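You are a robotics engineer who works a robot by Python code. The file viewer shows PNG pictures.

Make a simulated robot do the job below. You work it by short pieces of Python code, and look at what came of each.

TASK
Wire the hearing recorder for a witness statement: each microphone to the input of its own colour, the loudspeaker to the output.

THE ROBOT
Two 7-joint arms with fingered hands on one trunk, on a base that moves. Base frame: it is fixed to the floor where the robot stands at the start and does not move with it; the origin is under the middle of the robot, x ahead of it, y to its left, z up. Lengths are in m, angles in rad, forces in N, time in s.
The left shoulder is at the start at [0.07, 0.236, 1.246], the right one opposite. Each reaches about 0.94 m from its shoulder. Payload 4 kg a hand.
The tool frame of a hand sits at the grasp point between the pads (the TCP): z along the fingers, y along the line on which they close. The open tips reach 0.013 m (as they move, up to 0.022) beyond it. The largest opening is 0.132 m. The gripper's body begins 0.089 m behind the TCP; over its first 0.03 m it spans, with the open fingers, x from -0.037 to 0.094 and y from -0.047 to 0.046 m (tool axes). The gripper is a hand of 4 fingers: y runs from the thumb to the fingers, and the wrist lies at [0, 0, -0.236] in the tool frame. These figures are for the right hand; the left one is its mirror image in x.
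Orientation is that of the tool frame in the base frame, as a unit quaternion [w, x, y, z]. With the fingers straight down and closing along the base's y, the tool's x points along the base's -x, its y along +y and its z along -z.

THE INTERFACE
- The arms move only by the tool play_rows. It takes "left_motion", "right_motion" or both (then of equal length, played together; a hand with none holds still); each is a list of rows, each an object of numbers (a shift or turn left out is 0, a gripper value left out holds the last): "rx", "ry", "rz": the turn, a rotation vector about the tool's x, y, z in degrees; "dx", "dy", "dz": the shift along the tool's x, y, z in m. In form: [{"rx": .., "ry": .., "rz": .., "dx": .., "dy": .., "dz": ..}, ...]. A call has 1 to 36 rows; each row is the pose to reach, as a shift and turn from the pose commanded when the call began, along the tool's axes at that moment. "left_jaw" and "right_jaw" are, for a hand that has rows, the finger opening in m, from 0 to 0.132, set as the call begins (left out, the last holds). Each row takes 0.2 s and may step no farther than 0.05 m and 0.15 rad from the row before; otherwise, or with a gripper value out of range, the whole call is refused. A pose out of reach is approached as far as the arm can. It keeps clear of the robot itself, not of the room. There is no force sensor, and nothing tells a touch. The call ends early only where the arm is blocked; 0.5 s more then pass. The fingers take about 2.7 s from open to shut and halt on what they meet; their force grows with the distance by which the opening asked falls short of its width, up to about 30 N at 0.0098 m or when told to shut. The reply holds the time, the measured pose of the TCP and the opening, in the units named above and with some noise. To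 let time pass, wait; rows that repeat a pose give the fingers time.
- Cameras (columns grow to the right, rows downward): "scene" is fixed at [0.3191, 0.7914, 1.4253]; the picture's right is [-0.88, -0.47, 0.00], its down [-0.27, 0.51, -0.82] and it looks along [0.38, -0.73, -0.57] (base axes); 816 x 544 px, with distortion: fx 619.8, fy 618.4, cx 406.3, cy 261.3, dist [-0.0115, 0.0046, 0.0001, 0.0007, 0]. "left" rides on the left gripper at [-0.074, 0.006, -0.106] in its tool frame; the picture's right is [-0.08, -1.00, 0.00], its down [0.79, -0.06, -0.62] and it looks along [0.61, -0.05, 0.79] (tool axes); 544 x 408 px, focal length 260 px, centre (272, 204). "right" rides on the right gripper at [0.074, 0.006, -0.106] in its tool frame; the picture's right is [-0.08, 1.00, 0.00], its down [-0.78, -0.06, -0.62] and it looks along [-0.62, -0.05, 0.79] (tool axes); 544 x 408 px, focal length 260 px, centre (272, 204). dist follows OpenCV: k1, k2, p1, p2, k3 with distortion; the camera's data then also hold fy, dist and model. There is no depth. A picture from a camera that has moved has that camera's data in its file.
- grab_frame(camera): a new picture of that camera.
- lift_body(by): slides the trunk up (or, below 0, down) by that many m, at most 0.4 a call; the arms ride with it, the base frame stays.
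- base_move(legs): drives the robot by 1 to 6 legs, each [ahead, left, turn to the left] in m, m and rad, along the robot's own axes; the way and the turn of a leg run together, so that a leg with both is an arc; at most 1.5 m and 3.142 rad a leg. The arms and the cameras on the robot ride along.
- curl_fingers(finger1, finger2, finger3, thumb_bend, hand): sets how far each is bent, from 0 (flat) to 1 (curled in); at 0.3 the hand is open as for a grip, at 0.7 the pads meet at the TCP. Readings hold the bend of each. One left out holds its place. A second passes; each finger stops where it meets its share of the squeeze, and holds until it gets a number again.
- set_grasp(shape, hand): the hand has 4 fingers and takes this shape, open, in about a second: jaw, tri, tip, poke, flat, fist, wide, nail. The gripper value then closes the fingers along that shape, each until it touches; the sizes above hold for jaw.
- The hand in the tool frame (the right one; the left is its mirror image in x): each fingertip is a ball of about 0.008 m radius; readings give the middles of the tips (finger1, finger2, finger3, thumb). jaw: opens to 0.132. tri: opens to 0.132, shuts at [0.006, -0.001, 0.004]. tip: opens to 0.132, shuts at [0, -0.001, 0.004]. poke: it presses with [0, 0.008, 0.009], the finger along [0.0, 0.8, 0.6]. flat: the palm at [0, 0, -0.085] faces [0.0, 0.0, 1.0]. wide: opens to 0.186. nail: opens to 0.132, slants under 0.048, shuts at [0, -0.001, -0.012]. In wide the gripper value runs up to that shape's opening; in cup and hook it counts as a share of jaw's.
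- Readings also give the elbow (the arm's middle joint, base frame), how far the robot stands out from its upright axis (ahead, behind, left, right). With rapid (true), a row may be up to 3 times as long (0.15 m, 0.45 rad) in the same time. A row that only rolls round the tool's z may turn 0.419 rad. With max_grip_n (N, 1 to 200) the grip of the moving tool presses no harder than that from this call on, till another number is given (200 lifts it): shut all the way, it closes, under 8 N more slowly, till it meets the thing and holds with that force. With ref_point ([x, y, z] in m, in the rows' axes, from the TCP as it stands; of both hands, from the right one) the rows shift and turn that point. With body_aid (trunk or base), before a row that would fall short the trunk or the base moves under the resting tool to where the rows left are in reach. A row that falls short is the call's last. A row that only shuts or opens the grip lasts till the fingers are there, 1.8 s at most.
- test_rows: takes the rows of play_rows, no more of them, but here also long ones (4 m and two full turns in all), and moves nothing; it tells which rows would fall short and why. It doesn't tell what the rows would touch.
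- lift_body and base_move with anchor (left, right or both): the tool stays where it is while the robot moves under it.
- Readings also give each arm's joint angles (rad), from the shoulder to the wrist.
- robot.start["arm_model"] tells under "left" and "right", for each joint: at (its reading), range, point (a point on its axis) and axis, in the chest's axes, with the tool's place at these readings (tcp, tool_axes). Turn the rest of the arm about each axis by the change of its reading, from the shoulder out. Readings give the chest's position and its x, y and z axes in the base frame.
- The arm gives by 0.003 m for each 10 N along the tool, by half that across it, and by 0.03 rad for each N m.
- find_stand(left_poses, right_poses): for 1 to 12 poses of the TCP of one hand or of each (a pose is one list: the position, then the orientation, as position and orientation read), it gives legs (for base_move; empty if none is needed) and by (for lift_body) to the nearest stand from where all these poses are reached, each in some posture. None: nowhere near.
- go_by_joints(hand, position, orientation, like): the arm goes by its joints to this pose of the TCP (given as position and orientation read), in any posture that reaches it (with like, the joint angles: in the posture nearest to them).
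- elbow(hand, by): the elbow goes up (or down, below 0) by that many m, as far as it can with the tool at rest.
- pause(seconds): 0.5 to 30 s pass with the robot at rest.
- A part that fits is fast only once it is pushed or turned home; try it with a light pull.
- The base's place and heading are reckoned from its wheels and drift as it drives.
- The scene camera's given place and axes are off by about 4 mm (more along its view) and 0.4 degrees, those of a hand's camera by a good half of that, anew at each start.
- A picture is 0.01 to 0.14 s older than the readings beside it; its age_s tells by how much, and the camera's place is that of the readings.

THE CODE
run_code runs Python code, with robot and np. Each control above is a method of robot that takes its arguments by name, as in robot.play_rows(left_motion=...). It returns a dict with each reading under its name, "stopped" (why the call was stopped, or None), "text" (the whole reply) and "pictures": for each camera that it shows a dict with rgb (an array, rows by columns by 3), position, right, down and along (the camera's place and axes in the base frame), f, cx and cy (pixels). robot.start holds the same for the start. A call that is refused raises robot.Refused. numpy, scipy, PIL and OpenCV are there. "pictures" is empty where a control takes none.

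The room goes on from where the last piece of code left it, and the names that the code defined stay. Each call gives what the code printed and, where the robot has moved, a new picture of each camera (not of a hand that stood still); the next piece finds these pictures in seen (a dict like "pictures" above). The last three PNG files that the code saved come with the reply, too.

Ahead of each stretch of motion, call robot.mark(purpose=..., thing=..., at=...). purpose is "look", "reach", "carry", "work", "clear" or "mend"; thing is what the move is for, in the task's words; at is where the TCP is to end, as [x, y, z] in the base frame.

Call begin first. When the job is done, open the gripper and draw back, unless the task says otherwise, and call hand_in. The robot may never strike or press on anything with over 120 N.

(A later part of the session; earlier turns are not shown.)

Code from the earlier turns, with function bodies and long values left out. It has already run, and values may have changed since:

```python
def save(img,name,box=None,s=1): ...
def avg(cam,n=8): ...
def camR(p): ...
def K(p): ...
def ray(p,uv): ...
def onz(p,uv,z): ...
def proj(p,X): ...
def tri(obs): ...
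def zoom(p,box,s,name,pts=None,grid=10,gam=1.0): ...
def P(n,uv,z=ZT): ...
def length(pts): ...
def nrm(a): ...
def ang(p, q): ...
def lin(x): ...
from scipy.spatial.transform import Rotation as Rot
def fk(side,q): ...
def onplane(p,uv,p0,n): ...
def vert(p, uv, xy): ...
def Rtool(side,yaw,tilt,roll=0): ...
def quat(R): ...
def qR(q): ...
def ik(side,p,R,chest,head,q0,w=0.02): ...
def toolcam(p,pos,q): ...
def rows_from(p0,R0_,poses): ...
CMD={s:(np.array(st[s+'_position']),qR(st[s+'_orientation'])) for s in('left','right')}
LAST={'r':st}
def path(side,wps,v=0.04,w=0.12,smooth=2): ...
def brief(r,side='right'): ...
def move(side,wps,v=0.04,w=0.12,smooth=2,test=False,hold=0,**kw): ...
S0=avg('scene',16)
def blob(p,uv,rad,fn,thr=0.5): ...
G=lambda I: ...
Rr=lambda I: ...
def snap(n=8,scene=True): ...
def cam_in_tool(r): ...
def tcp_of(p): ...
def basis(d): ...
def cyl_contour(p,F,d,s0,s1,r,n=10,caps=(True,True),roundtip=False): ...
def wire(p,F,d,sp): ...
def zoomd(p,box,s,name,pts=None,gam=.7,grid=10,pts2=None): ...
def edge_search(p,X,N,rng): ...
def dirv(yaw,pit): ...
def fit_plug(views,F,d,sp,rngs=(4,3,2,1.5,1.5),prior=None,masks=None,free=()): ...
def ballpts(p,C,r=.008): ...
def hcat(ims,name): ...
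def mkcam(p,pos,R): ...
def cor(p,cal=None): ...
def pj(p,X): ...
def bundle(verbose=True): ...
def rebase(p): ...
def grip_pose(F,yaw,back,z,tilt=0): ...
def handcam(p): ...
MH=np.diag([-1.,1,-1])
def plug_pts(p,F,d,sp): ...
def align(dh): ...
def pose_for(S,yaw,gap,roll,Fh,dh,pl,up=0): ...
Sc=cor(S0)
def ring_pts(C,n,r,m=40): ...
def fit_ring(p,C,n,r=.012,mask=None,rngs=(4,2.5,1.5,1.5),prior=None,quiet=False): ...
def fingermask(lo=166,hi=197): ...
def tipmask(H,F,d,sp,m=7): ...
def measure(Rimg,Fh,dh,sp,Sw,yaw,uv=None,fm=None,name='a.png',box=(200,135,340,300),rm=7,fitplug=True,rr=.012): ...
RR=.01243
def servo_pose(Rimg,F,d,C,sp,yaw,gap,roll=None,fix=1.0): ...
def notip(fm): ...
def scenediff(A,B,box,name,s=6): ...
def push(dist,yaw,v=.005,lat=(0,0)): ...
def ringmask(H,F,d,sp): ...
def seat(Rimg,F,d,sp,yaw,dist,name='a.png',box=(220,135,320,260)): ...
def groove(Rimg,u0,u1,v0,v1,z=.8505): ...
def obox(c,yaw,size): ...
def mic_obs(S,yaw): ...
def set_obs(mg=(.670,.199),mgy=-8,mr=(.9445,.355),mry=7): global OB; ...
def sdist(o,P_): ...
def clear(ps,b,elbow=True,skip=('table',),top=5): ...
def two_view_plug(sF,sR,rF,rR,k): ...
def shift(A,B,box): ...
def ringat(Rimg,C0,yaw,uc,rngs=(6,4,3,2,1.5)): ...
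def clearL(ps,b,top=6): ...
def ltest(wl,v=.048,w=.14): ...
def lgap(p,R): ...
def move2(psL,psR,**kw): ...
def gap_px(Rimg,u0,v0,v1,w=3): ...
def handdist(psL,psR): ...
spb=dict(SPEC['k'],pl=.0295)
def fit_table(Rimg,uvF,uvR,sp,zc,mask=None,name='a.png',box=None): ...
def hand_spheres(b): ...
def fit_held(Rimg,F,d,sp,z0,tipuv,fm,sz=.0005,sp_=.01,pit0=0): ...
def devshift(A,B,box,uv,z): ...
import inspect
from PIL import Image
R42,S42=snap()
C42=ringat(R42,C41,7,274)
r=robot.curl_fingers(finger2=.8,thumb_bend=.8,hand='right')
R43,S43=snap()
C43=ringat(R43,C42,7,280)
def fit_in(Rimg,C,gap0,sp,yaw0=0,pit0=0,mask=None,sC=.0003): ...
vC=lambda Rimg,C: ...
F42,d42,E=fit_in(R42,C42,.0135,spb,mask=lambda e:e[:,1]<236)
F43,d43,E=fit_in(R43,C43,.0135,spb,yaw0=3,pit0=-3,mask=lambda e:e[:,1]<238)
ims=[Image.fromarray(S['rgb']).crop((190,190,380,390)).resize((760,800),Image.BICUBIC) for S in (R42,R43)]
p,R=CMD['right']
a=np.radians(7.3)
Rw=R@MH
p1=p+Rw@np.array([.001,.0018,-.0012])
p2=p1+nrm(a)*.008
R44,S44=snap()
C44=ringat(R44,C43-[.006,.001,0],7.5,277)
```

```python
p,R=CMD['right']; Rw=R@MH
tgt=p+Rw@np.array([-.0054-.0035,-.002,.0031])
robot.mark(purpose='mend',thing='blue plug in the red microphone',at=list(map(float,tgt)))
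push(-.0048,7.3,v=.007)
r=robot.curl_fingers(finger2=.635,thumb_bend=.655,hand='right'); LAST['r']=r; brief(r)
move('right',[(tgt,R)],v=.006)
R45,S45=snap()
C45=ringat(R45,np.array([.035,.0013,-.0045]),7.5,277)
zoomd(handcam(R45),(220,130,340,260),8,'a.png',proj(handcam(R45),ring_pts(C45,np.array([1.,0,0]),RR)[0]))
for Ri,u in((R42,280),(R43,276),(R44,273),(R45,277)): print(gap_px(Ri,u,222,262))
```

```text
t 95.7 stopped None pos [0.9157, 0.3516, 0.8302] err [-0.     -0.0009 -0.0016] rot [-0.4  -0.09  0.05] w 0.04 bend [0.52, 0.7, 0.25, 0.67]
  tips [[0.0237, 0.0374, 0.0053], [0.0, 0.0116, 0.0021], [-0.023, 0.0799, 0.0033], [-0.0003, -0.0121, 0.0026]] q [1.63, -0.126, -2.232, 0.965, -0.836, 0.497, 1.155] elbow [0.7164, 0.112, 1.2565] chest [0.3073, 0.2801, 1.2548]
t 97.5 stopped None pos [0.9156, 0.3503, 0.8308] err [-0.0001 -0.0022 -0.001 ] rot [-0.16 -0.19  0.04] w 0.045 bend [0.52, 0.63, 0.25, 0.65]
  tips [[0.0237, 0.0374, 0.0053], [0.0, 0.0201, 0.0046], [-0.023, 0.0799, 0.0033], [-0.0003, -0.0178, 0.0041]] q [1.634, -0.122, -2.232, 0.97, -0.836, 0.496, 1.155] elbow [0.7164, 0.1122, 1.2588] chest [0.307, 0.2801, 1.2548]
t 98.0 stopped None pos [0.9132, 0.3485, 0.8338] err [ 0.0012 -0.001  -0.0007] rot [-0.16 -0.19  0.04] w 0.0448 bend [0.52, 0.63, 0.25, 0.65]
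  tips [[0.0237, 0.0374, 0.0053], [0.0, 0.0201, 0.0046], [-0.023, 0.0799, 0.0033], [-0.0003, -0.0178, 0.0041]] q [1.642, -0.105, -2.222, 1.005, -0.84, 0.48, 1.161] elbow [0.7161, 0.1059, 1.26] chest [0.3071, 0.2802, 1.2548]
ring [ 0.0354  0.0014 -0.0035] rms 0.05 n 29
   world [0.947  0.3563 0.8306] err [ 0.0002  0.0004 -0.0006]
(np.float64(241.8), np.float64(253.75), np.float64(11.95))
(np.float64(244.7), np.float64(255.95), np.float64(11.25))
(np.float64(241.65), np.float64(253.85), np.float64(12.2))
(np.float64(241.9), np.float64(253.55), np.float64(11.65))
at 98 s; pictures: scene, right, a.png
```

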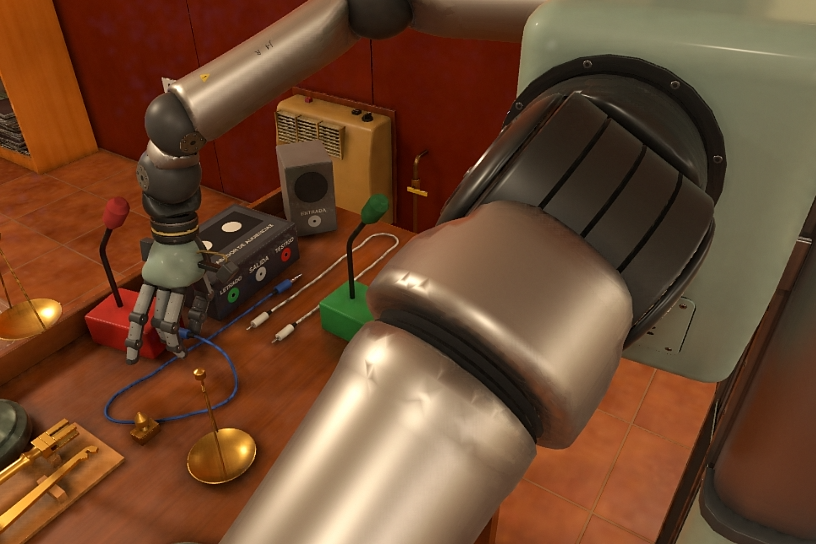

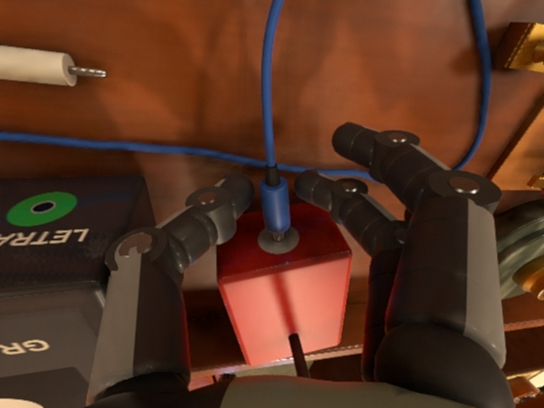

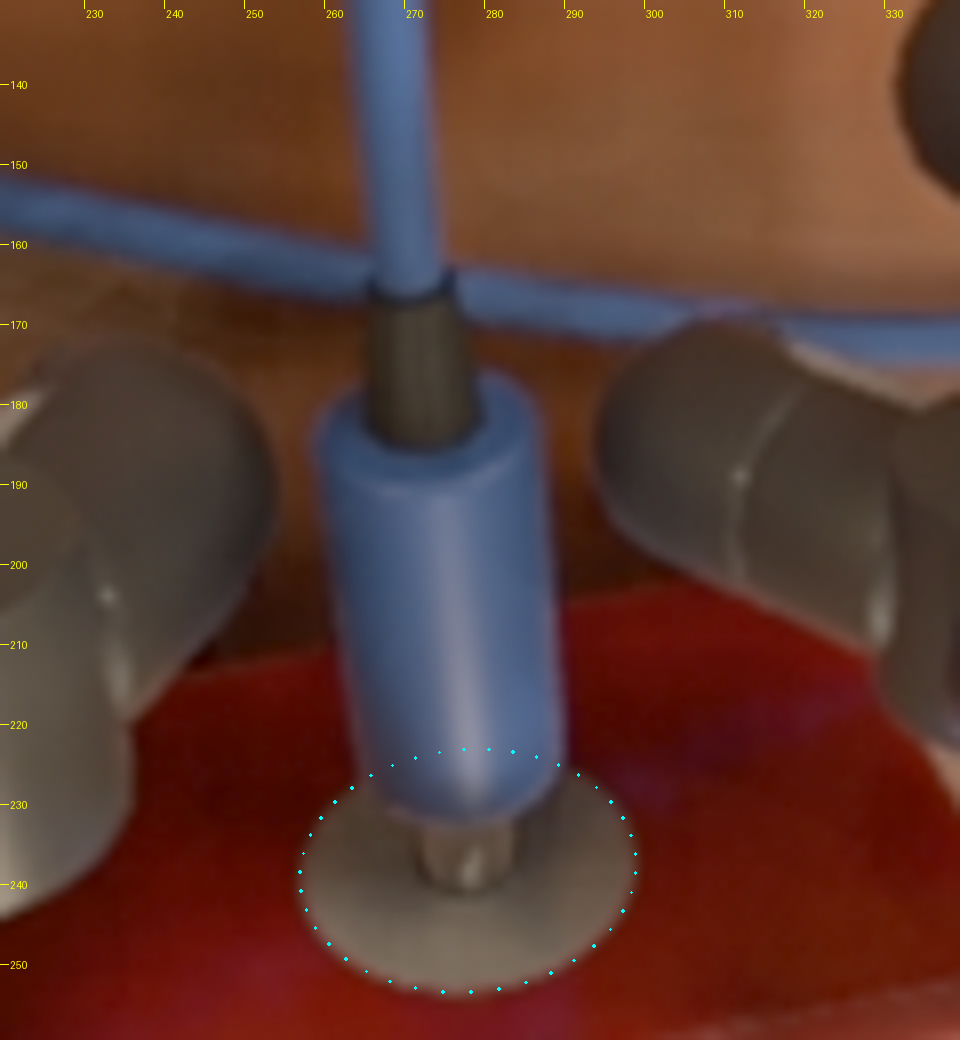

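```python
r=robot.curl_fingers(finger2=.8,thumb_bend=.8,hand='right'); LAST['r']=r; brief(r)
R46,S46=snap()
C46=ringat(R46,C45,8,277); print((C46-C45)*1e3)
zoomd(handcam(R46),(220,130,340,260),8,'a.png',proj(handcam(R46),ring_pts(C46,np.array([1.,0,0]),RR)[0]))
print('static ref shift px',shift(R45,R46,(0,185,85,250)),shift(R45,R46,(40,45,110,95)),shift(R45,R46,(480,10,544,70)))
print('red neck',devshift(S0,S46,(113,295,127,311),(120,303),.853))
```

```text
t 99.5 stopped None pos [0.9127, 0.3485, 0.8323] err [ 0.0007 -0.001  -0.0022] rot [-0.17 -0.18 -0.08] w 0.0386 bend [0.52, 0.67, 0.25, 0.68]
  tips [[0.0237, 0.0374, 0.0053], [-0.0004, 0.0144, 0.0033], [-0.023, 0.0799, 0.0033], [-0.0002, -0.0115, 0.003]] q [1.642, -0.105, -2.222, 1.004, -0.84, 0.48, 1.161] elbow [0.7161, 0.1059, 1.26] chest [0.3074, 0.2801, 1.2548]
ring [ 0.0356  0.0027 -0.0034] rms 0.05 n 29
   world [0.947  0.3555 0.8292] err [ 0.0002 -0.0015 -0.0023]
[0.1482 1.2616 0.1533]
Traceback (most recent call last):
  File "code80", line 5, in <module>
    print('static ref shift px',shift(R45,R46,(0,185,85,250)),shift(R45,R46,(40,45,110,95)),shift(R45,R46,(480,10,544,70)))
                                ~~~~~^^^^^^^^^^^^^^^^^^^^^^^^
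  File "code43", line 5, in shift
    a=cv2.resize(a,None,fx=s,fy=s,interpolation=cv2.INTER_CUBIC); bb=cv2.resize(bb,None,fx=s,fy=s,interpolation=cv2.INTER_CUBIC)
                                                                     ~~~~~~~~~~^^^^^^^^^^^^^^^^^^^^^^^^^^^^^^^^^^^^^^^^^^^^^^^^^
cv2.error: OpenCV(4.12.0) /io/opencv/modules/imgproc/src/resize.cpp:4208: error: (-215:Assertion failed) !ssize.empty() in function 'resize'
at 99 s; pictures: scene, right, a.png
```

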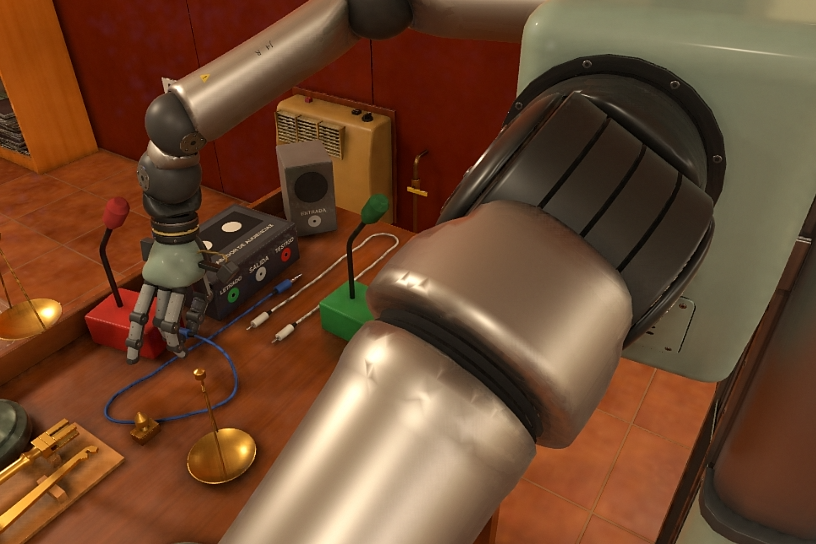

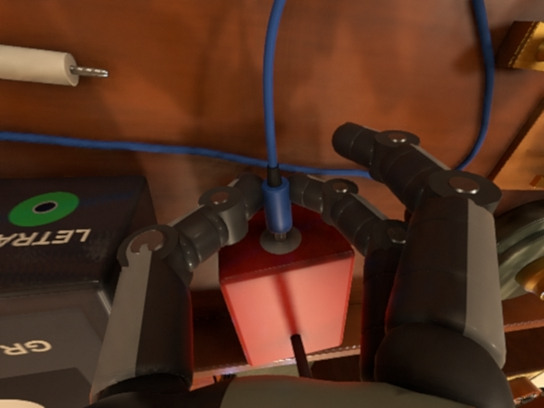

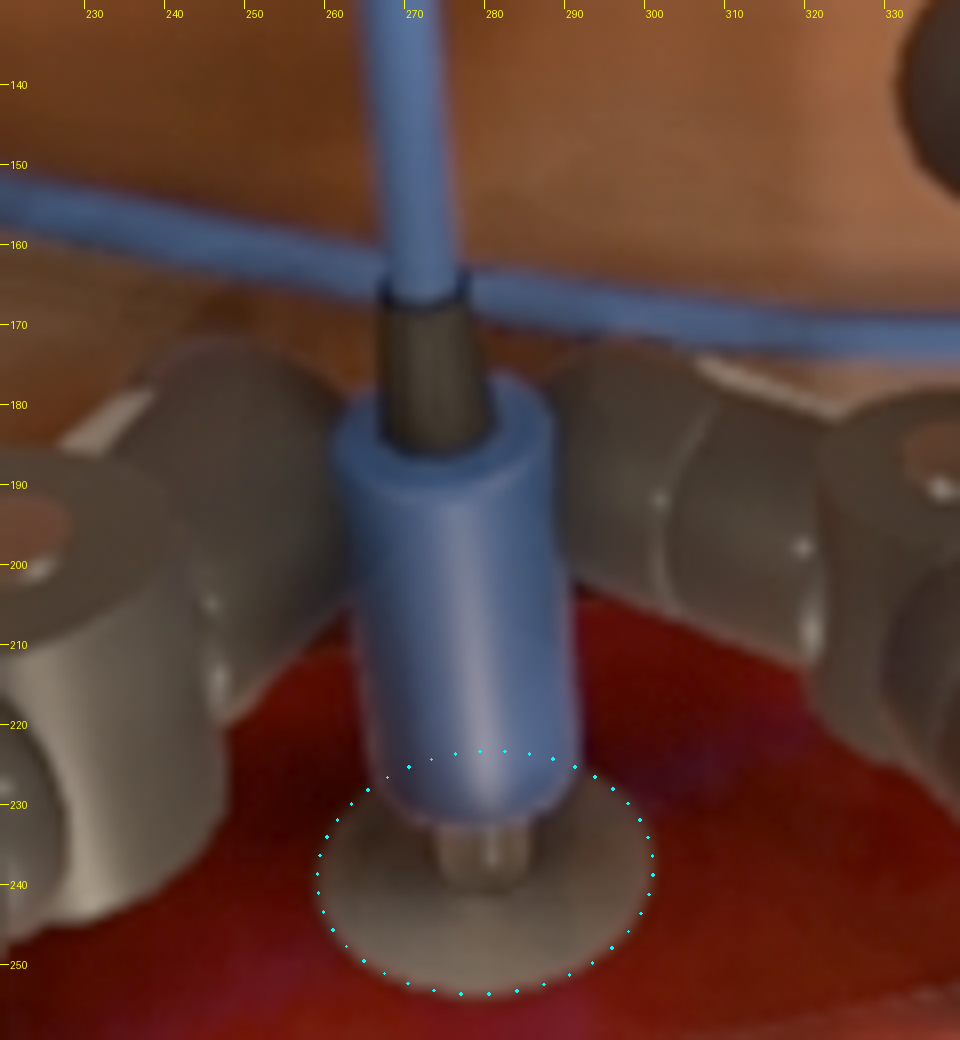

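```python
p,R=CMD['right']; Rw=R@MH
robot.mark(purpose='work',thing='blue plug into the red microphone',at=list(map(float,p+nrm(np.radians(8))*.011)))
move('right',[(p+Rw@np.array([.002,-.002,-.0003]),R)],v=.004)
r=robot.curl_fingers(finger2=.8,thumb_bend=.8,hand='right'); LAST['r']=r; brief(r)
R47,S47=snap()
C47=ringat(R47,C46+[-.002,.002,0],8,281); print((C47-C45)*1e3)
zoomd(handcam(R47),(220,130,340,260),8,'a.png',proj(handcam(R47),ring_pts(C47,np.array([1.,0,0]),RR)[0]))
def gring(Rimg,C0,yaw,rngs=(8,5,3,2,1.5)):
    H=handcam(Rimg); t,R=tcp_of(Rimg); n=(R@MH).T@nrm(np.radians(yaw))
    return fit_ring(H,C0,n,r=RR,mask=lambda e:(e[:,0]>2)&(e[:,0]<541),rngs=rngs)[0]
G=[]
for Ri in(R42,R43,R44,R45,R46,R47):
    t,R=tcp_of(Ri); G.append(gring(Ri,(R@MH).T@(np.array([.914,.2476,.8295])-t),-2.3))
print('red neck',devshift(S0,S47,(113,295,127,311),(120,303),.853))
```

```text
t 99.8 stopped None pos [0.9134, 0.3468, 0.8336] err [-0.0008 -0.001  -0.0003] rot [-0.06 -0.08  0.16] w 0.0386 bend [0.52, 0.67, 0.25, 0.68]
  tips [[0.0237, 0.0374, 0.0053], [-0.0004, 0.0144, 0.0033], [-0.023, 0.0799, 0.0033], [-0.0002, -0.0115, 0.003]] q [1.642, -0.106, -2.222, 1.0, -0.841, 0.485, 1.157] elbow [0.7161, 0.1059, 1.26] chest [0.3072, 0.2801, 1.2548]
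t 100.7 stopped None pos [0.9138, 0.3458, 0.8337] err [-0.0004 -0.002  -0.0002] rot [-0.17 -0.08  0.16] w 0.0366 bend [0.52, 0.66, 0.25, 0.69]
  tips [[0.0237, 0.0374, 0.0053], [0.0004, 0.0158, 0.0028], [-0.023, 0.0799, 0.0033], [0.0005, -0.009, 0.0017]] q [1.642, -0.106, -2.224, 0.998, -0.841, 0.487, 1.155] elbow [0.7161, 0.1059, 1.26] chest [0.3069, 0.2799, 1.2548]
ring [ 0.0354  0.0042 -0.003 ] rms 0.05 n 29
   world [0.9469 0.3561 0.8297] err [-0.0018 -0.0008 -0.0017]
[-0.0349  2.8217  0.4758]
ring [-0.0116 -0.101   0.0162] rms 0.12 n 38
ring [-0.0111 -0.1013  0.0175] rms 0.1 n 35
ring [-0.015  -0.1032  0.0184] rms 0.11 n 28
ring [-0.0105 -0.1009  0.0149] rms 0.12 n 40
ring [-0.0106 -0.0996  0.0153] rms 0.14 n 40
ring [-0.0042 -0.1034  0.0133] rms 0.42 n 15
red neck (array([ 0.0008, -0.0002,  0.    ]), 0.992)
at 101 s; pictures: scene, a.png
```

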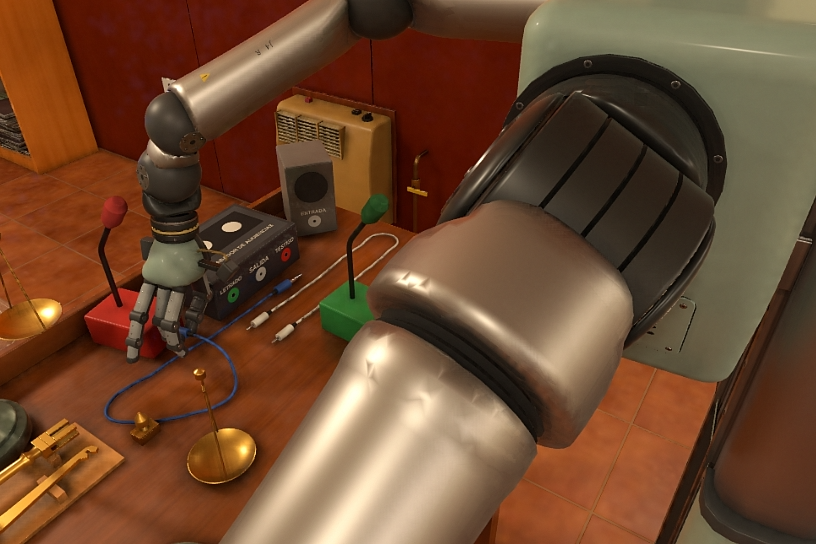

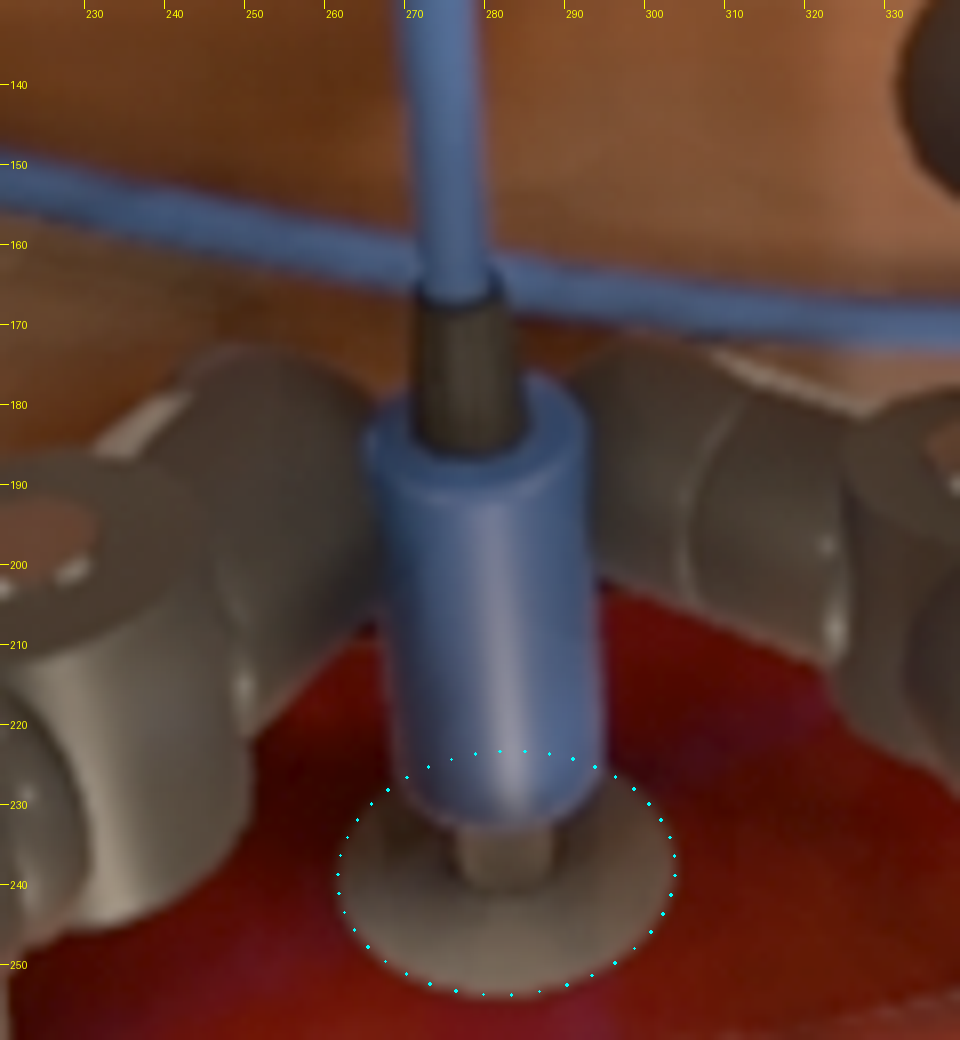

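```python
p,R=CMD['right']; Rw=R@MH; a=np.radians(7.8)
p1=p+Rw@np.array([.002,-.0007,-.0002]); p2=p1+nrm(a)*.008
move('right',[(p1,R),(p2,R)],v=.004)
R48,S48=snap()
C48=ringat(R48,C47+[-.005,.0005,0],8,282); print((C48-C47)*1e3)
zoomd(handcam(R48),(220,130,340,260),8,'a.png',proj(handcam(R48),ring_pts(C48,np.array([1.,0,0]),RR)[0]))
print('red neck',devshift(S0,S48,(113,295,127,311),(120,303),.853))
```

```text
t 101.8 stopped None pos [0.9224, 0.3483, 0.8338] err [-0.0018 -0.0002  0.0003] rot [-0.19  0.16  0.07] w 0.0353 bend [0.52, 0.65, 0.25, 0.69]
  tips [[0.0237, 0.0374, 0.0053], [-0.0008, 0.0163, 0.0041], [-0.023, 0.0799, 0.0033], [0.0001, -0.0075, 0.001]] q [1.628, -0.131, -2.243, 0.932, -0.841, 0.524, 1.134] elbow [0.7154, 0.1134, 1.2565] chest [0.307, 0.2803, 1.2548]
ring [ 0.0348  0.0057 -0.0024] rms 0.05 n 29
   world [0.9558 0.3576 0.8305] err [-0.0022 -0.0012 -0.0015]
[-0.5412  1.4647  0.6549]
red neck (array([0.0092, 0.0012, 0.    ]), 0.992)
at 102 s; pictures: scene, right, a.png
```

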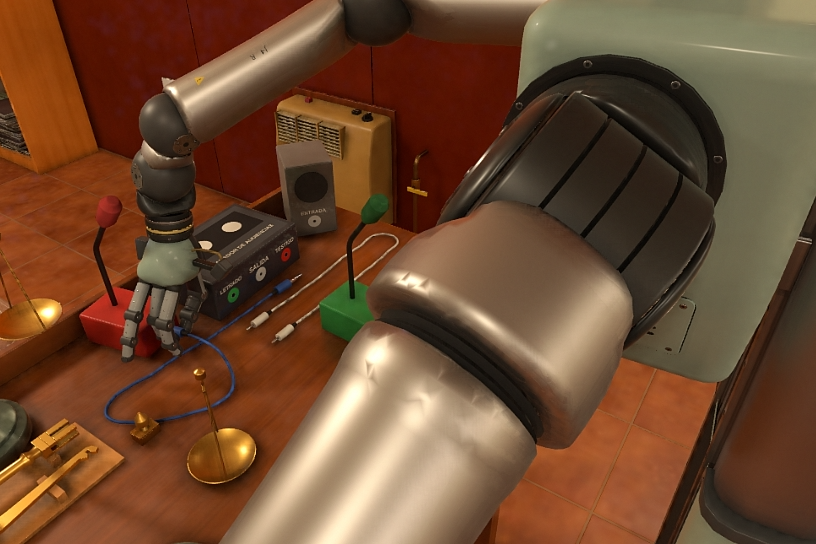

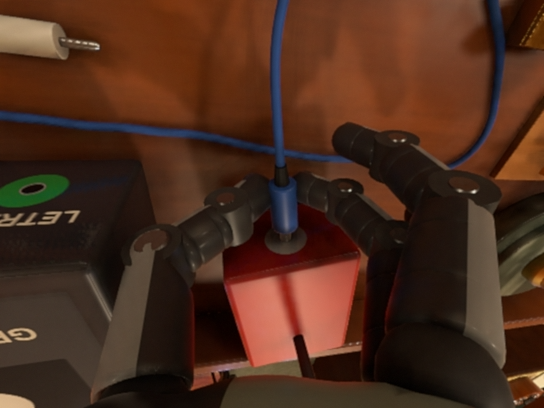

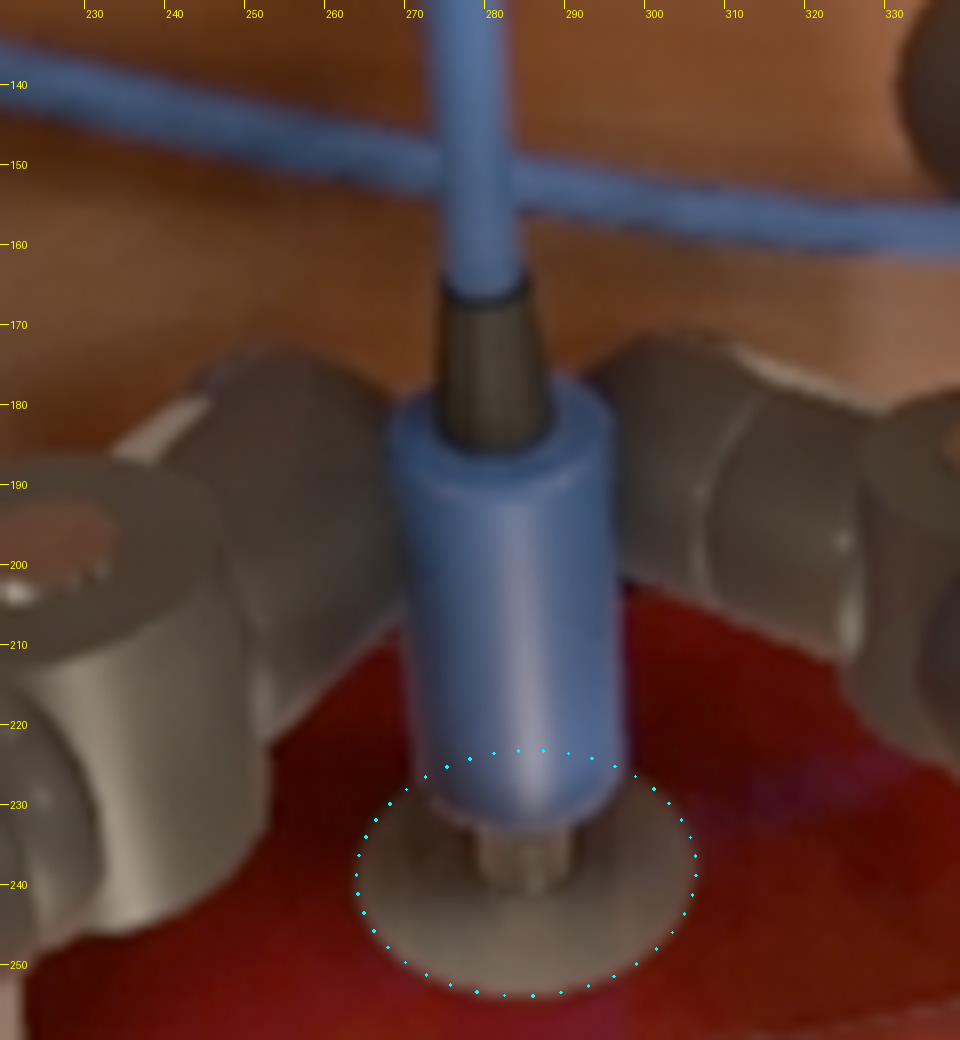

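```python
zoom(S0,(40,260,200,400),7,'a.png',gam=.7); zoom(S48,(40,260,200,400),7,'b.png',gam=.7); zoom(R48,(170,270,420,408),5,'c.png',gam=.6)
t,R=tcp_of(R48); g48=gring(R48,(R@MH).T@(np.array([.914,.2476,.8295])-t),-2.3); print(g48-G[3])
```

```text
ring [-0.0206 -0.0984  0.0156] rms 0.09 n 31
[-0.0102  0.0025  0.0006]
at 102 s; pictures: a.png, b.png, c.png
```

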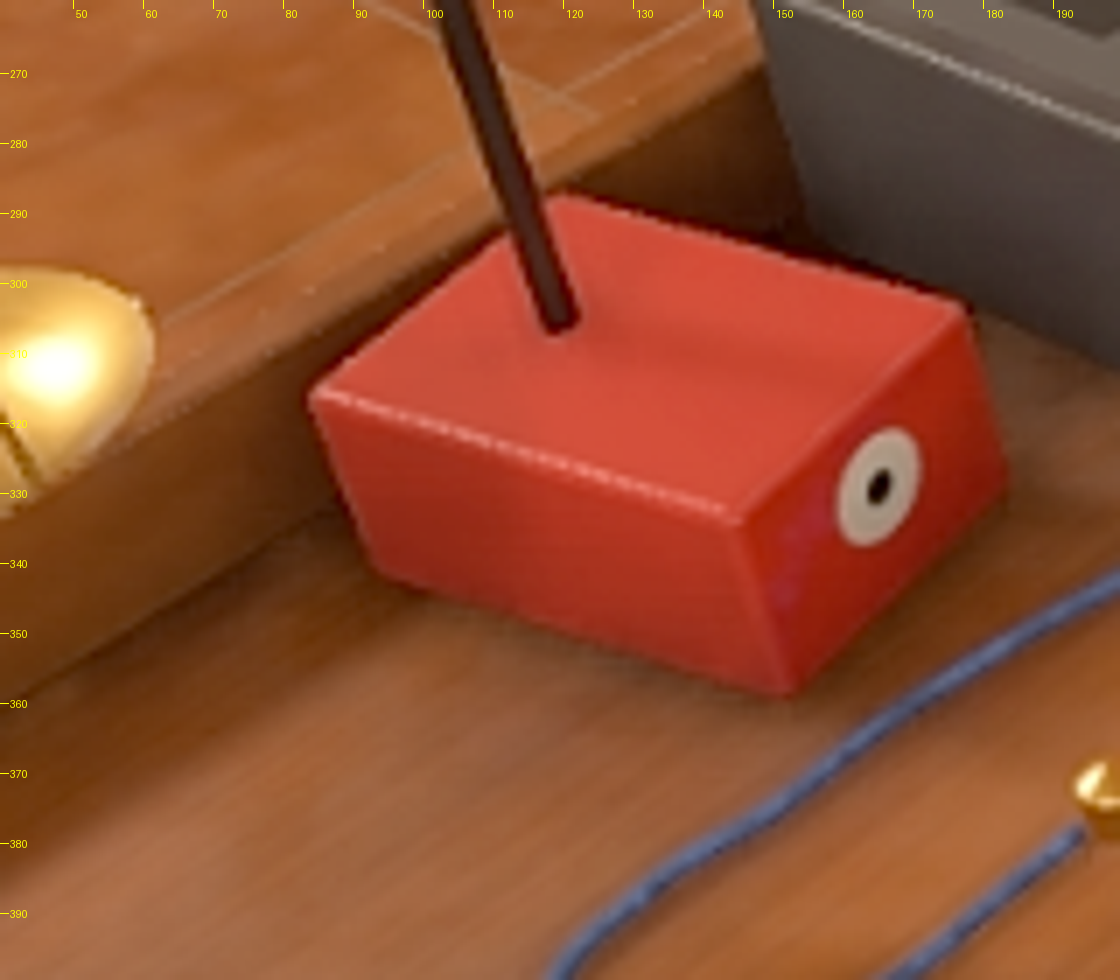

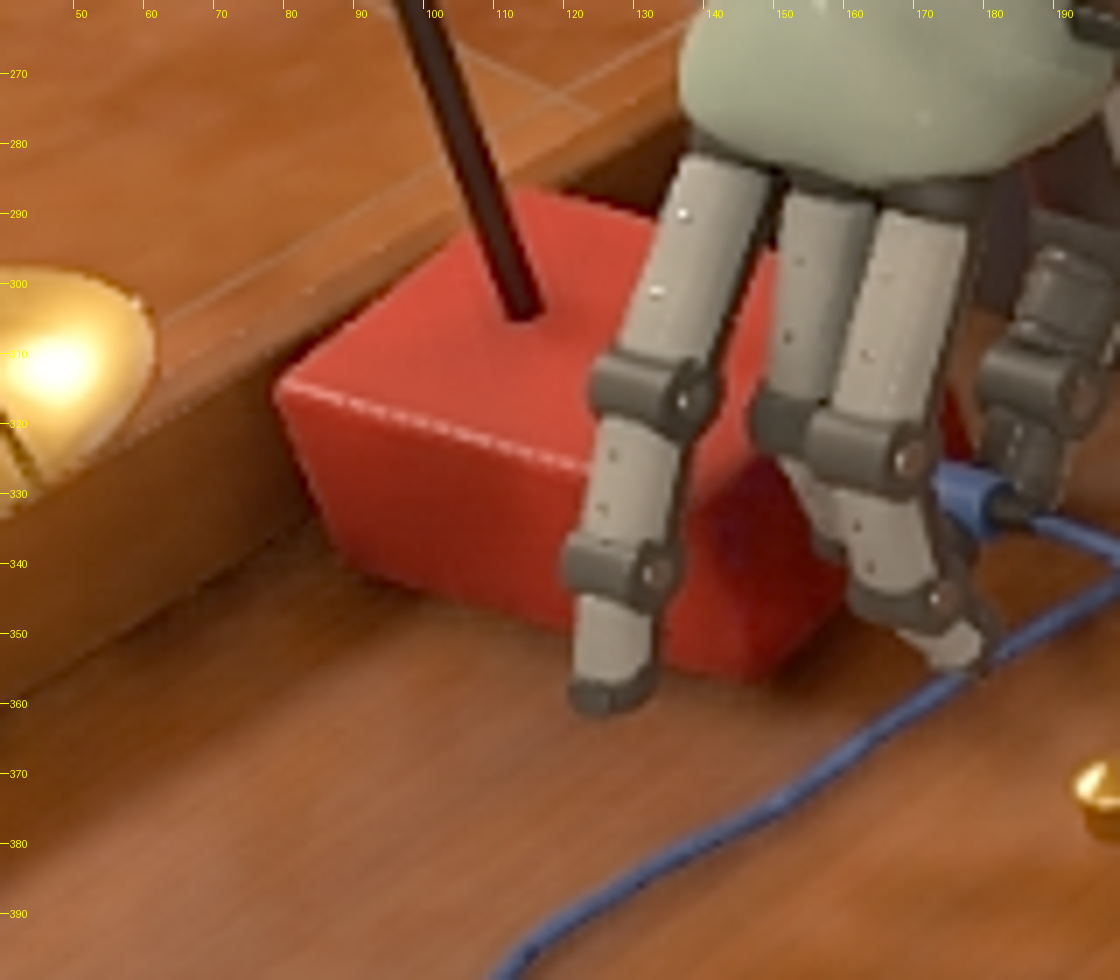

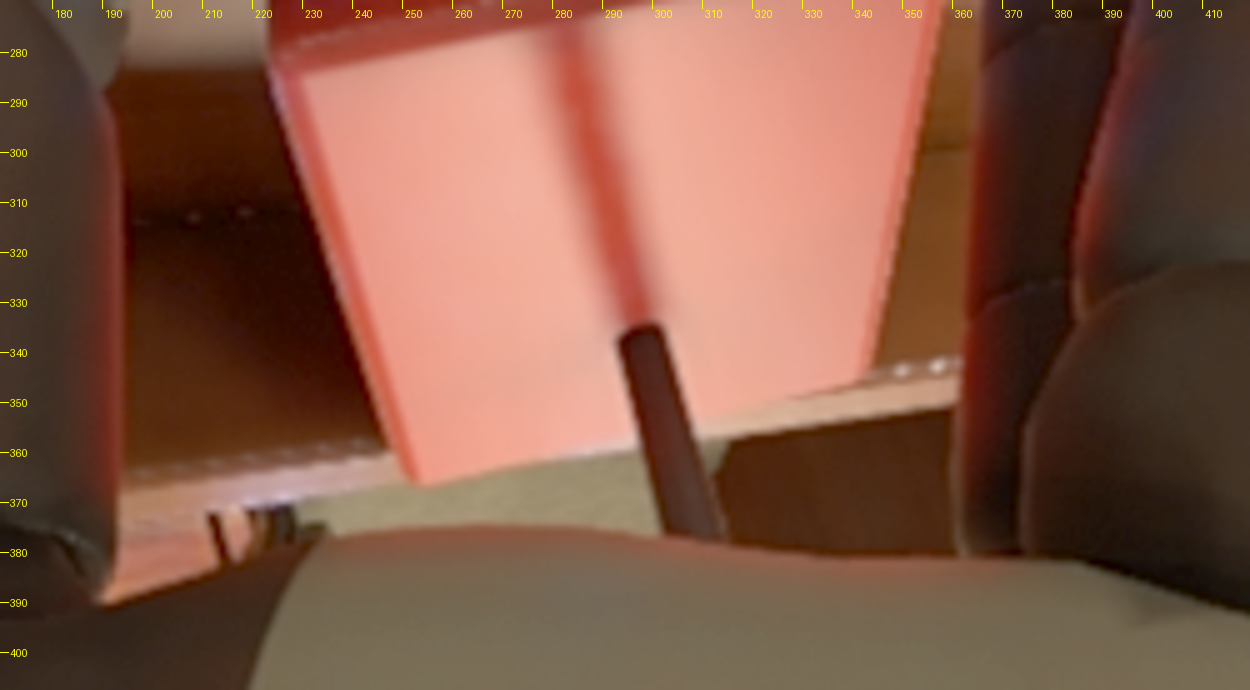

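```python
A_,B_=onz(Sc,(44,358.3),.8005),onz(Sc,(84,333.3),.8005); u_=(B_-A_)/np.linalg.norm(B_-A_); n_=np.array([-u_[1],u_[0],0]); n_*=np.sign(n_[0])
print('rim',A_,B_,np.degrees(np.arctan2(n_[1],n_[0])))
Hc=cor(R48)
a2,b2=onz(Hc,(197,313.8),.8005),onz(Hc,(362,299),.8005); print('rim by hand cam',a2,b2)
A2=a2;u2=(b2-A_)/np.linalg.norm(b2-A_)
for nm,uv,z in(('S0 back-left bottom',(93.2,341.8),.8005),('S0 front-left bottom',(152,358.8),.8005),('S0 front-right bottom',(183.5,327.5),.8005),('S0 back-left top',(83.5,316),.852),('S0 back-right top',(119.5,287),.852),('now back-left top',(78.5,314.7),.852),('now back-right top',(114,285.8),.852),('now back-left bottom',(88.7,340.3),.8005)):
    P=onz(Sc,uv,z); print(nm,P,'gap',((A_-P)@n_).round(4))
n2=np.cross(b2-a2,[0,0,1]); n2/=np.linalg.norm(n2); n2*=np.sign(n2[0]); print(np.degrees(np.arctan2(n2[1],n2[0])))
for nm,uv in(('back-right',(252.5,367)),('back-left',(343.5,345.5)),('front-right',(224,281))):
    P=onz(Hc,uv,.852); print(nm,P,'gap',((a2-P)@n2).round(4))
# rim top
for z in(.83,.835,.84,.845,.85):
    P=onz(Hc,(220,360),z);Q=onz(Sc,(70,314),z); print(z,((a2-P)@n2).round(4),((A_-Q)@n_).round(4))
```

```text
rim [1.0837 0.4592 0.8005] [1.0781 0.3957 0.8005] -5.010932551126492
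rim by hand cam [1.069  0.2924 0.8005] [1.0859 0.457  0.8005]
S0 back-left bottom [1.0502 0.4023 0.8005] gap 0.0284
S0 front-left bottom [0.9461 0.3879 0.8005] gap 0.1309
S0 front-right bottom [0.9555 0.3163 0.8005] gap 0.1153
S0 back-left top [1.0471 0.4036 0.852 ] gap 0.0316
S0 back-right top [1.0563 0.3313 0.852 ] gap 0.0161
now back-left top [1.0559 0.4049 0.852 ] gap 0.023
now back-right top [1.0661 0.333  0.852 ] gap 0.0065
now back-left bottom [1.0589 0.4031 0.8005] gap 0.0198
-5.8667929212506245
back-right [1.0684 0.3356 0.852 ] gap 0.005
back-left [1.0602 0.4083 0.852 ] gap 0.0206
front-right [0.9606 0.321  0.852 ] gap 0.1108
0.83 -0.0272 -0.0188
0.835 -0.0156 -0.0119
0.84 -0.004 -0.0051
0.845 0.0076 0.0017
0.85 0.0192 0.0086
at 102 s; pictures: none, as the robot has not moved
```

```python
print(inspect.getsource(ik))
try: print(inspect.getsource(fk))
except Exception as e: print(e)
am=robot.start['arm_model']['right']
def fkJ(q,ch):
    js=am['joints'] if isinstance(am,dict) and 'joints' in am else None
    return js
print(type(am), am if not isinstance(am,dict) else {k:(v if k!='joints' else v[:2]) for k,v in am.items()})
```

```text
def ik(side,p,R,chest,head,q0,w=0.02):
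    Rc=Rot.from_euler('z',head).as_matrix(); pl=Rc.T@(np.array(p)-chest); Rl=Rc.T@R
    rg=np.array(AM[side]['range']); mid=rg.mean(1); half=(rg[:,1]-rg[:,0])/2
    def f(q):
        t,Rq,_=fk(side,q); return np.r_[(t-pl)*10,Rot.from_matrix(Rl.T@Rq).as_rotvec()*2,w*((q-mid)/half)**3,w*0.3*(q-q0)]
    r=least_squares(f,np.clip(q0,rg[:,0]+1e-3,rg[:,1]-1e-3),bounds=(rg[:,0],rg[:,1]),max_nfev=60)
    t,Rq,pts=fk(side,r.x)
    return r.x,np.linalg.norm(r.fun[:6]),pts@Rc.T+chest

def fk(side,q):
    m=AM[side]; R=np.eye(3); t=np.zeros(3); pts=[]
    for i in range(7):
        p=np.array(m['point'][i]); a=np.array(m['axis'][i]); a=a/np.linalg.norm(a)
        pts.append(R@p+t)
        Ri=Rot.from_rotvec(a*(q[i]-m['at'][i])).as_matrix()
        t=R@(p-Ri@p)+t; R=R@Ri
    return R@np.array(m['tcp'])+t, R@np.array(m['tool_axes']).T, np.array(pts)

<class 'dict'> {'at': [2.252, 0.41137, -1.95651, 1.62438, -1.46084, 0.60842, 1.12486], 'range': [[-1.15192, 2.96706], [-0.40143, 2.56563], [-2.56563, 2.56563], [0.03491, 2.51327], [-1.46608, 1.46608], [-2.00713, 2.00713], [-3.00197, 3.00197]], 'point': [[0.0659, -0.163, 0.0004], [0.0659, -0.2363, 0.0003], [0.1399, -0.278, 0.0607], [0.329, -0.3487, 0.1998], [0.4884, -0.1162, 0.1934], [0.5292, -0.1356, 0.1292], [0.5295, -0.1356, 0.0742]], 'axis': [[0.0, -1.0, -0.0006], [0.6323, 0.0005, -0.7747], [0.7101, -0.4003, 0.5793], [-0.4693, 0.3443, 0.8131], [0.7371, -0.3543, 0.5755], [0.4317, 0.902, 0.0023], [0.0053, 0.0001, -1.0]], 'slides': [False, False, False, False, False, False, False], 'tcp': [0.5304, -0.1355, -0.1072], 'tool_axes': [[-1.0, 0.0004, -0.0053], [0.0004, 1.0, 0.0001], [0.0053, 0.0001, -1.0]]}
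at 102 s; pictures: none, as the robot has not moved
```

```python
def jac(q,side='right'):
    q=np.array(q,float); t0,R0,_=fk(side,q); J=np.zeros((6,7))
    for i in range(7):
        qq=q.copy(); qq[i]+=1e-5; t,R,_=fk(side,qq); J[:3,i]=(t-t0)/1e-5; J[3:,i]=Rot.from_matrix(R@R0.T).as_rotvec()/1e-5
    return J
qL=np.array([1.627,-0.138,-2.243,0.941,-0.836,0.518,1.148]); qU=np.array([1.63,-0.126,-2.232,0.965,-0.836,0.497,1.155])
print('FK loaded-unloaded',((fk('right',qL)[0]-fk('right',qU)[0])*1e3).round(2),np.degrees(Rot.from_matrix(fk('right',qL)[1]@fk('right',qU)[1].T).as_rotvec()).round(2))
qL2=np.array([1.635,-0.145,-2.257,0.918,-0.834,0.553,1.14]); qU2=np.array([1.642,-0.129,-2.243,0.951,-0.834,0.527,1.148])
print('FK loaded-unloaded',((fk('right',qL2)[0]-fk('right',qU2)[0])*1e3).round(2),np.degrees(Rot.from_matrix(fk('right',qL2)[1]@fk('right',qU2)[1].T).as_rotvec()).round(2))
J=jac(qL); print(J.round(3))
Rs=Rot.from_euler('z',7.5,degrees=True).as_matrix()
for ks in([1,1,1,1,1,1,1],[2,2,2,1,1,1,1],[2,2,1,1,.5,.5,.5],[1,1,1,1,.3,.3,.3],[3,3,1.5,1.5,.5,.5,.5]):
    C=J@np.diag(1/np.array(ks,float))@J.T; Cp=Rs.T@C[:3,:3]@Rs
    f=np.linalg.solve(Cp,[-1,0,0]); th=C[3:,:3]@Rs@f
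    print(ks,'C/cxx',(Cp/Cp[0,0]).round(2).tolist(),'f',(f/-f[0]).round(2),'deg per mm',np.degrees(th*1e-3).round(3))
```

```text
FK loaded-unloaded [ 1.76  0.23 -0.3 ] [-0.12  0.3   0.18]
FK loaded-unloaded [ 1.98  0.5  -1.48] [-0.13  0.43  0.11]
[[ 0.421  0.304 -0.076 -0.441  0.086 -0.225  0.   ]
 [-0.    -0.518  0.448  0.102  0.266  0.069  0.   ]
 [ 0.544  0.018  0.227 -0.156  0.048  0.019  0.   ]
 [ 0.     0.059  0.989 -0.132  0.84   0.301 -0.025]
 [-1.     0.001  0.137  0.616 -0.346  0.938  0.186]
 [-0.001 -0.998  0.059  0.776  0.417  0.17  -0.982]]
[1, 1, 1, 1, 1, 1, 1] C/cxx [[1.0, -0.47, 0.63], [-0.47, 1.31, 0.11], [0.63, 0.11, 0.8]] f [-1.   -0.43  0.85] deg per mm [-0.052  0.143  0.051]
[2, 2, 2, 1, 1, 1, 1] C/cxx [[1.0, -0.39, 0.51], [-0.39, 1.01, 0.06], [0.51, 0.06, 0.57]] f [-1.   -0.44  0.95] deg per mm [-0.052  0.146  0.048]
[2, 2, 1, 1, 0.5, 0.5, 0.5] C/cxx [[1.0, -0.32, 0.44], [-0.32, 1.29, 0.21], [0.44, 0.21, 0.55]] f [-1.   -0.4   0.94] deg per mm [-0.048  0.169  0.026]
[1, 1, 1, 1, 0.3, 0.3, 0.3] C/cxx [[1.0, -0.32, 0.49], [-0.32, 1.29, 0.14], [0.49, 0.14, 0.63]] f [-1.   -0.34  0.86] deg per mm [-0.049  0.179  0.02 ]
[3, 3, 1.5, 1.5, 0.5, 0.5, 0.5] C/cxx [[1.0, -0.26, 0.39], [-0.26, 1.28, 0.21], [0.39, 0.21, 0.49]] f [-1.   -0.36  0.94] deg per mm [-0.045  0.181  0.017]
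at 102 s; pictures: none, as the robot has not moved
```

```python
p,R=CMD['right']; Rs=Rot.from_euler('z',7.8,degrees=True).as_matrix()
p1=p+Rs@np.array([.0055,0,0]); p2=p1+Rs@np.array([1,-.25,.33])*.005
CMD45=np.array([.912,.3495,.8345])
move('right',[(p1,R),(p2,R)],v=.004)
R49,S49=snap()
C49=ringat(R49,C48+[-.002,0,0],8,284); print((C49-C48)*1e3)
zoomd(handcam(R49),(220,130,340,260),8,'a.png',proj(handcam(R49),ring_pts(C49,np.array([1.,0,0]),RR)[0]))
t,R_=tcp_of(R49); g49=gring(R49,(R_@MH).T@(np.array([.914,.2476,.8295])-t),-2.3); print('hand moved',-(g49-G[3])*1e3,'cmd',(R@MH).T@(p2-CMD45)*1e3)
print('red neck',devshift(S48,S49,(107,293,121,309),(114,301),.853))
```

```text
t 103.0 stopped None pos [0.9282, 0.3495, 0.8324] err [-0.0065  0.0008 -0.0028] rot [-0.3   0.23  0.42] w 0.0343 bend [0.52, 0.64, 0.25, 0.7]
  tips [[0.0237, 0.0374, 0.0053], [0.0001, 0.0181, 0.004], [-0.023, 0.0799, 0.0033], [-0.0007, -0.0061, 0.0007]] q [1.623, -0.155, -2.238, 0.864, -0.871, 0.564, 1.094] elbow [0.7123, 0.1196, 1.2453] chest [0.3051, 0.2813, 1.2459]
ring [ 0.034   0.0067 -0.0026] rms 0.11 n 29
   world [0.9624 0.3614 0.8288] err [-0.005   0.0013 -0.0047]
[-0.8778  1.0311 -0.182 ]
ring [-0.0281 -0.0998  0.0159] rms 0.08 n 25
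hand moved [17.672  -1.0352 -0.9396] cmd [22.466  -3.3479  1.4493]
red neck (array([0.0053, 0.0018, 0.    ]), 0.991)
at 103 s; pictures: scene, right, a.png
```

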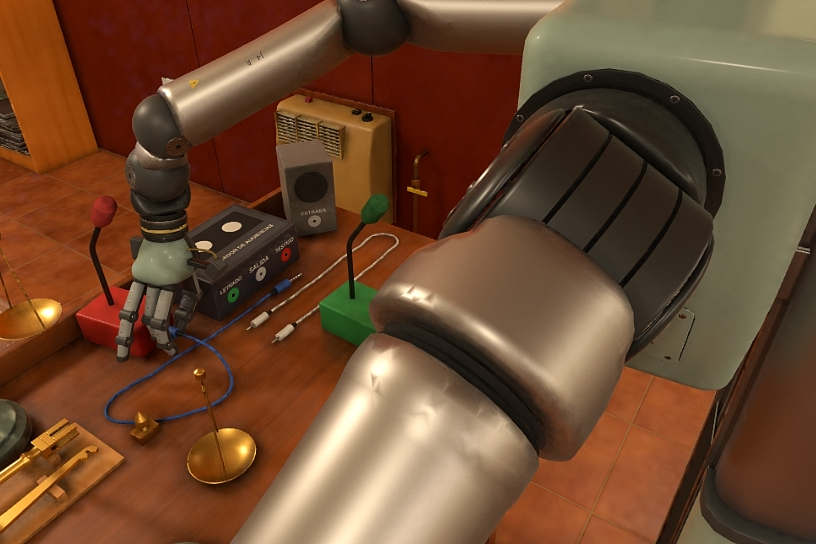

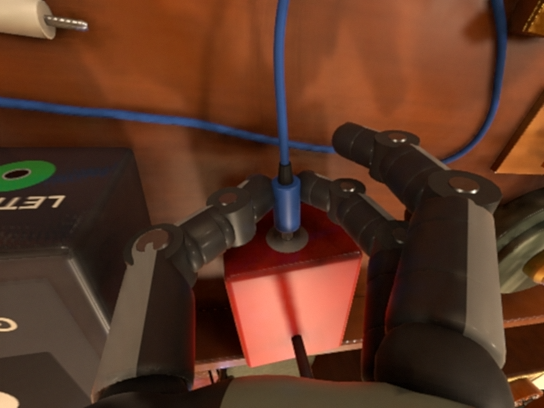

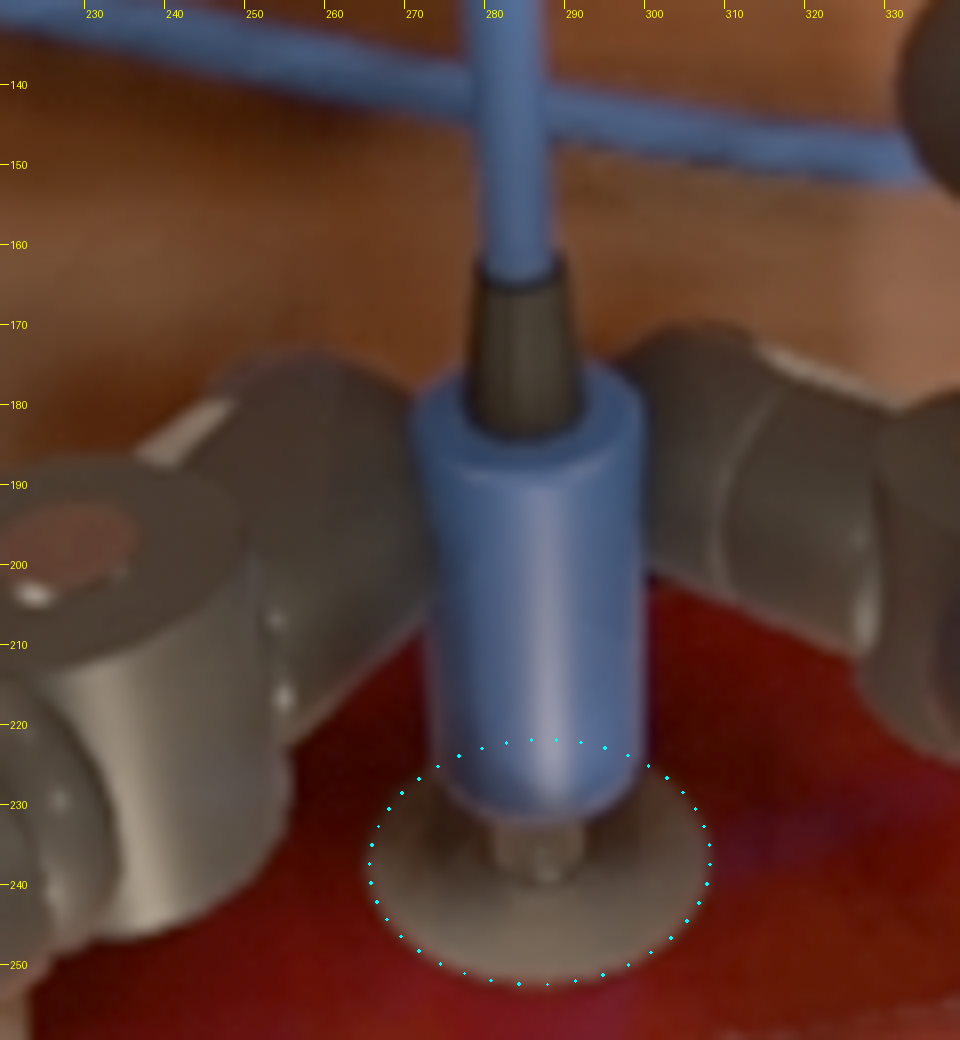

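```python
def step(v,yaw,sp_=.004):
    p,R=CMD['right']; Rs=Rot.from_euler('z',yaw,degrees=True).as_matrix()
    return move('right',[(p+Rs@np.array(v)*1e-3,R)],v=sp_)
step([4.5,-.7,1.2],7)
R50,S50=snap()
C50=ringat(R50,C49+[-.002,0,0],7,286); print((C50-C49)*1e3)
zoomd(handcam(R50),(220,130,340,260),8,'a.png',proj(handcam(R50),ring_pts(C50,np.array([1.,0,0]),RR)[0]))
t,R_=tcp_of(R50); g50=gring(R50,g49-[.002,0,0],-2.3); print('hand moved',-(g50-G[3])*1e3,'cmd',(R@MH).T@(CMD['right'][0]-CMD45)*1e3)
print('red neck',devshift(S48,S50,(107,293,121,309),(114,301),.853))
```

```text
t 104.1 stopped None pos [0.932, 0.3504, 0.8338] err [-0.0073  0.0018 -0.0026] rot [-0.3   0.33  0.56] w 0.0328 bend [0.52, 0.63, 0.25, 0.71]
  tips [[0.0237, 0.0374, 0.0053], [0.0003, 0.0189, 0.0049], [-0.023, 0.0799, 0.0033], [0.0, -0.0036, 0.0001]] q [1.62, -0.169, -2.251, 0.833, -0.871, 0.586, 1.084] elbow [0.7141, 0.1288, 1.2451] chest [0.3049, 0.2812, 1.246]
ring [ 0.0321  0.0083 -0.0028] rms 0.17 n 28
   world [0.9635 0.3636 0.8321] err [-0.0065  0.0022 -0.0026]
[-1.8291  1.518  -0.2544]
ring [-0.0251 -0.1091  0.0087] rms 0.1 n 9
hand moved [14.6143  8.1881  6.2859] cmd [26.9595 -3.8015  2.7842]
red neck (array([0.0065, 0.0021, 0.    ]), 0.993)
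at 104 s; pictures: scene, right, a.png
```

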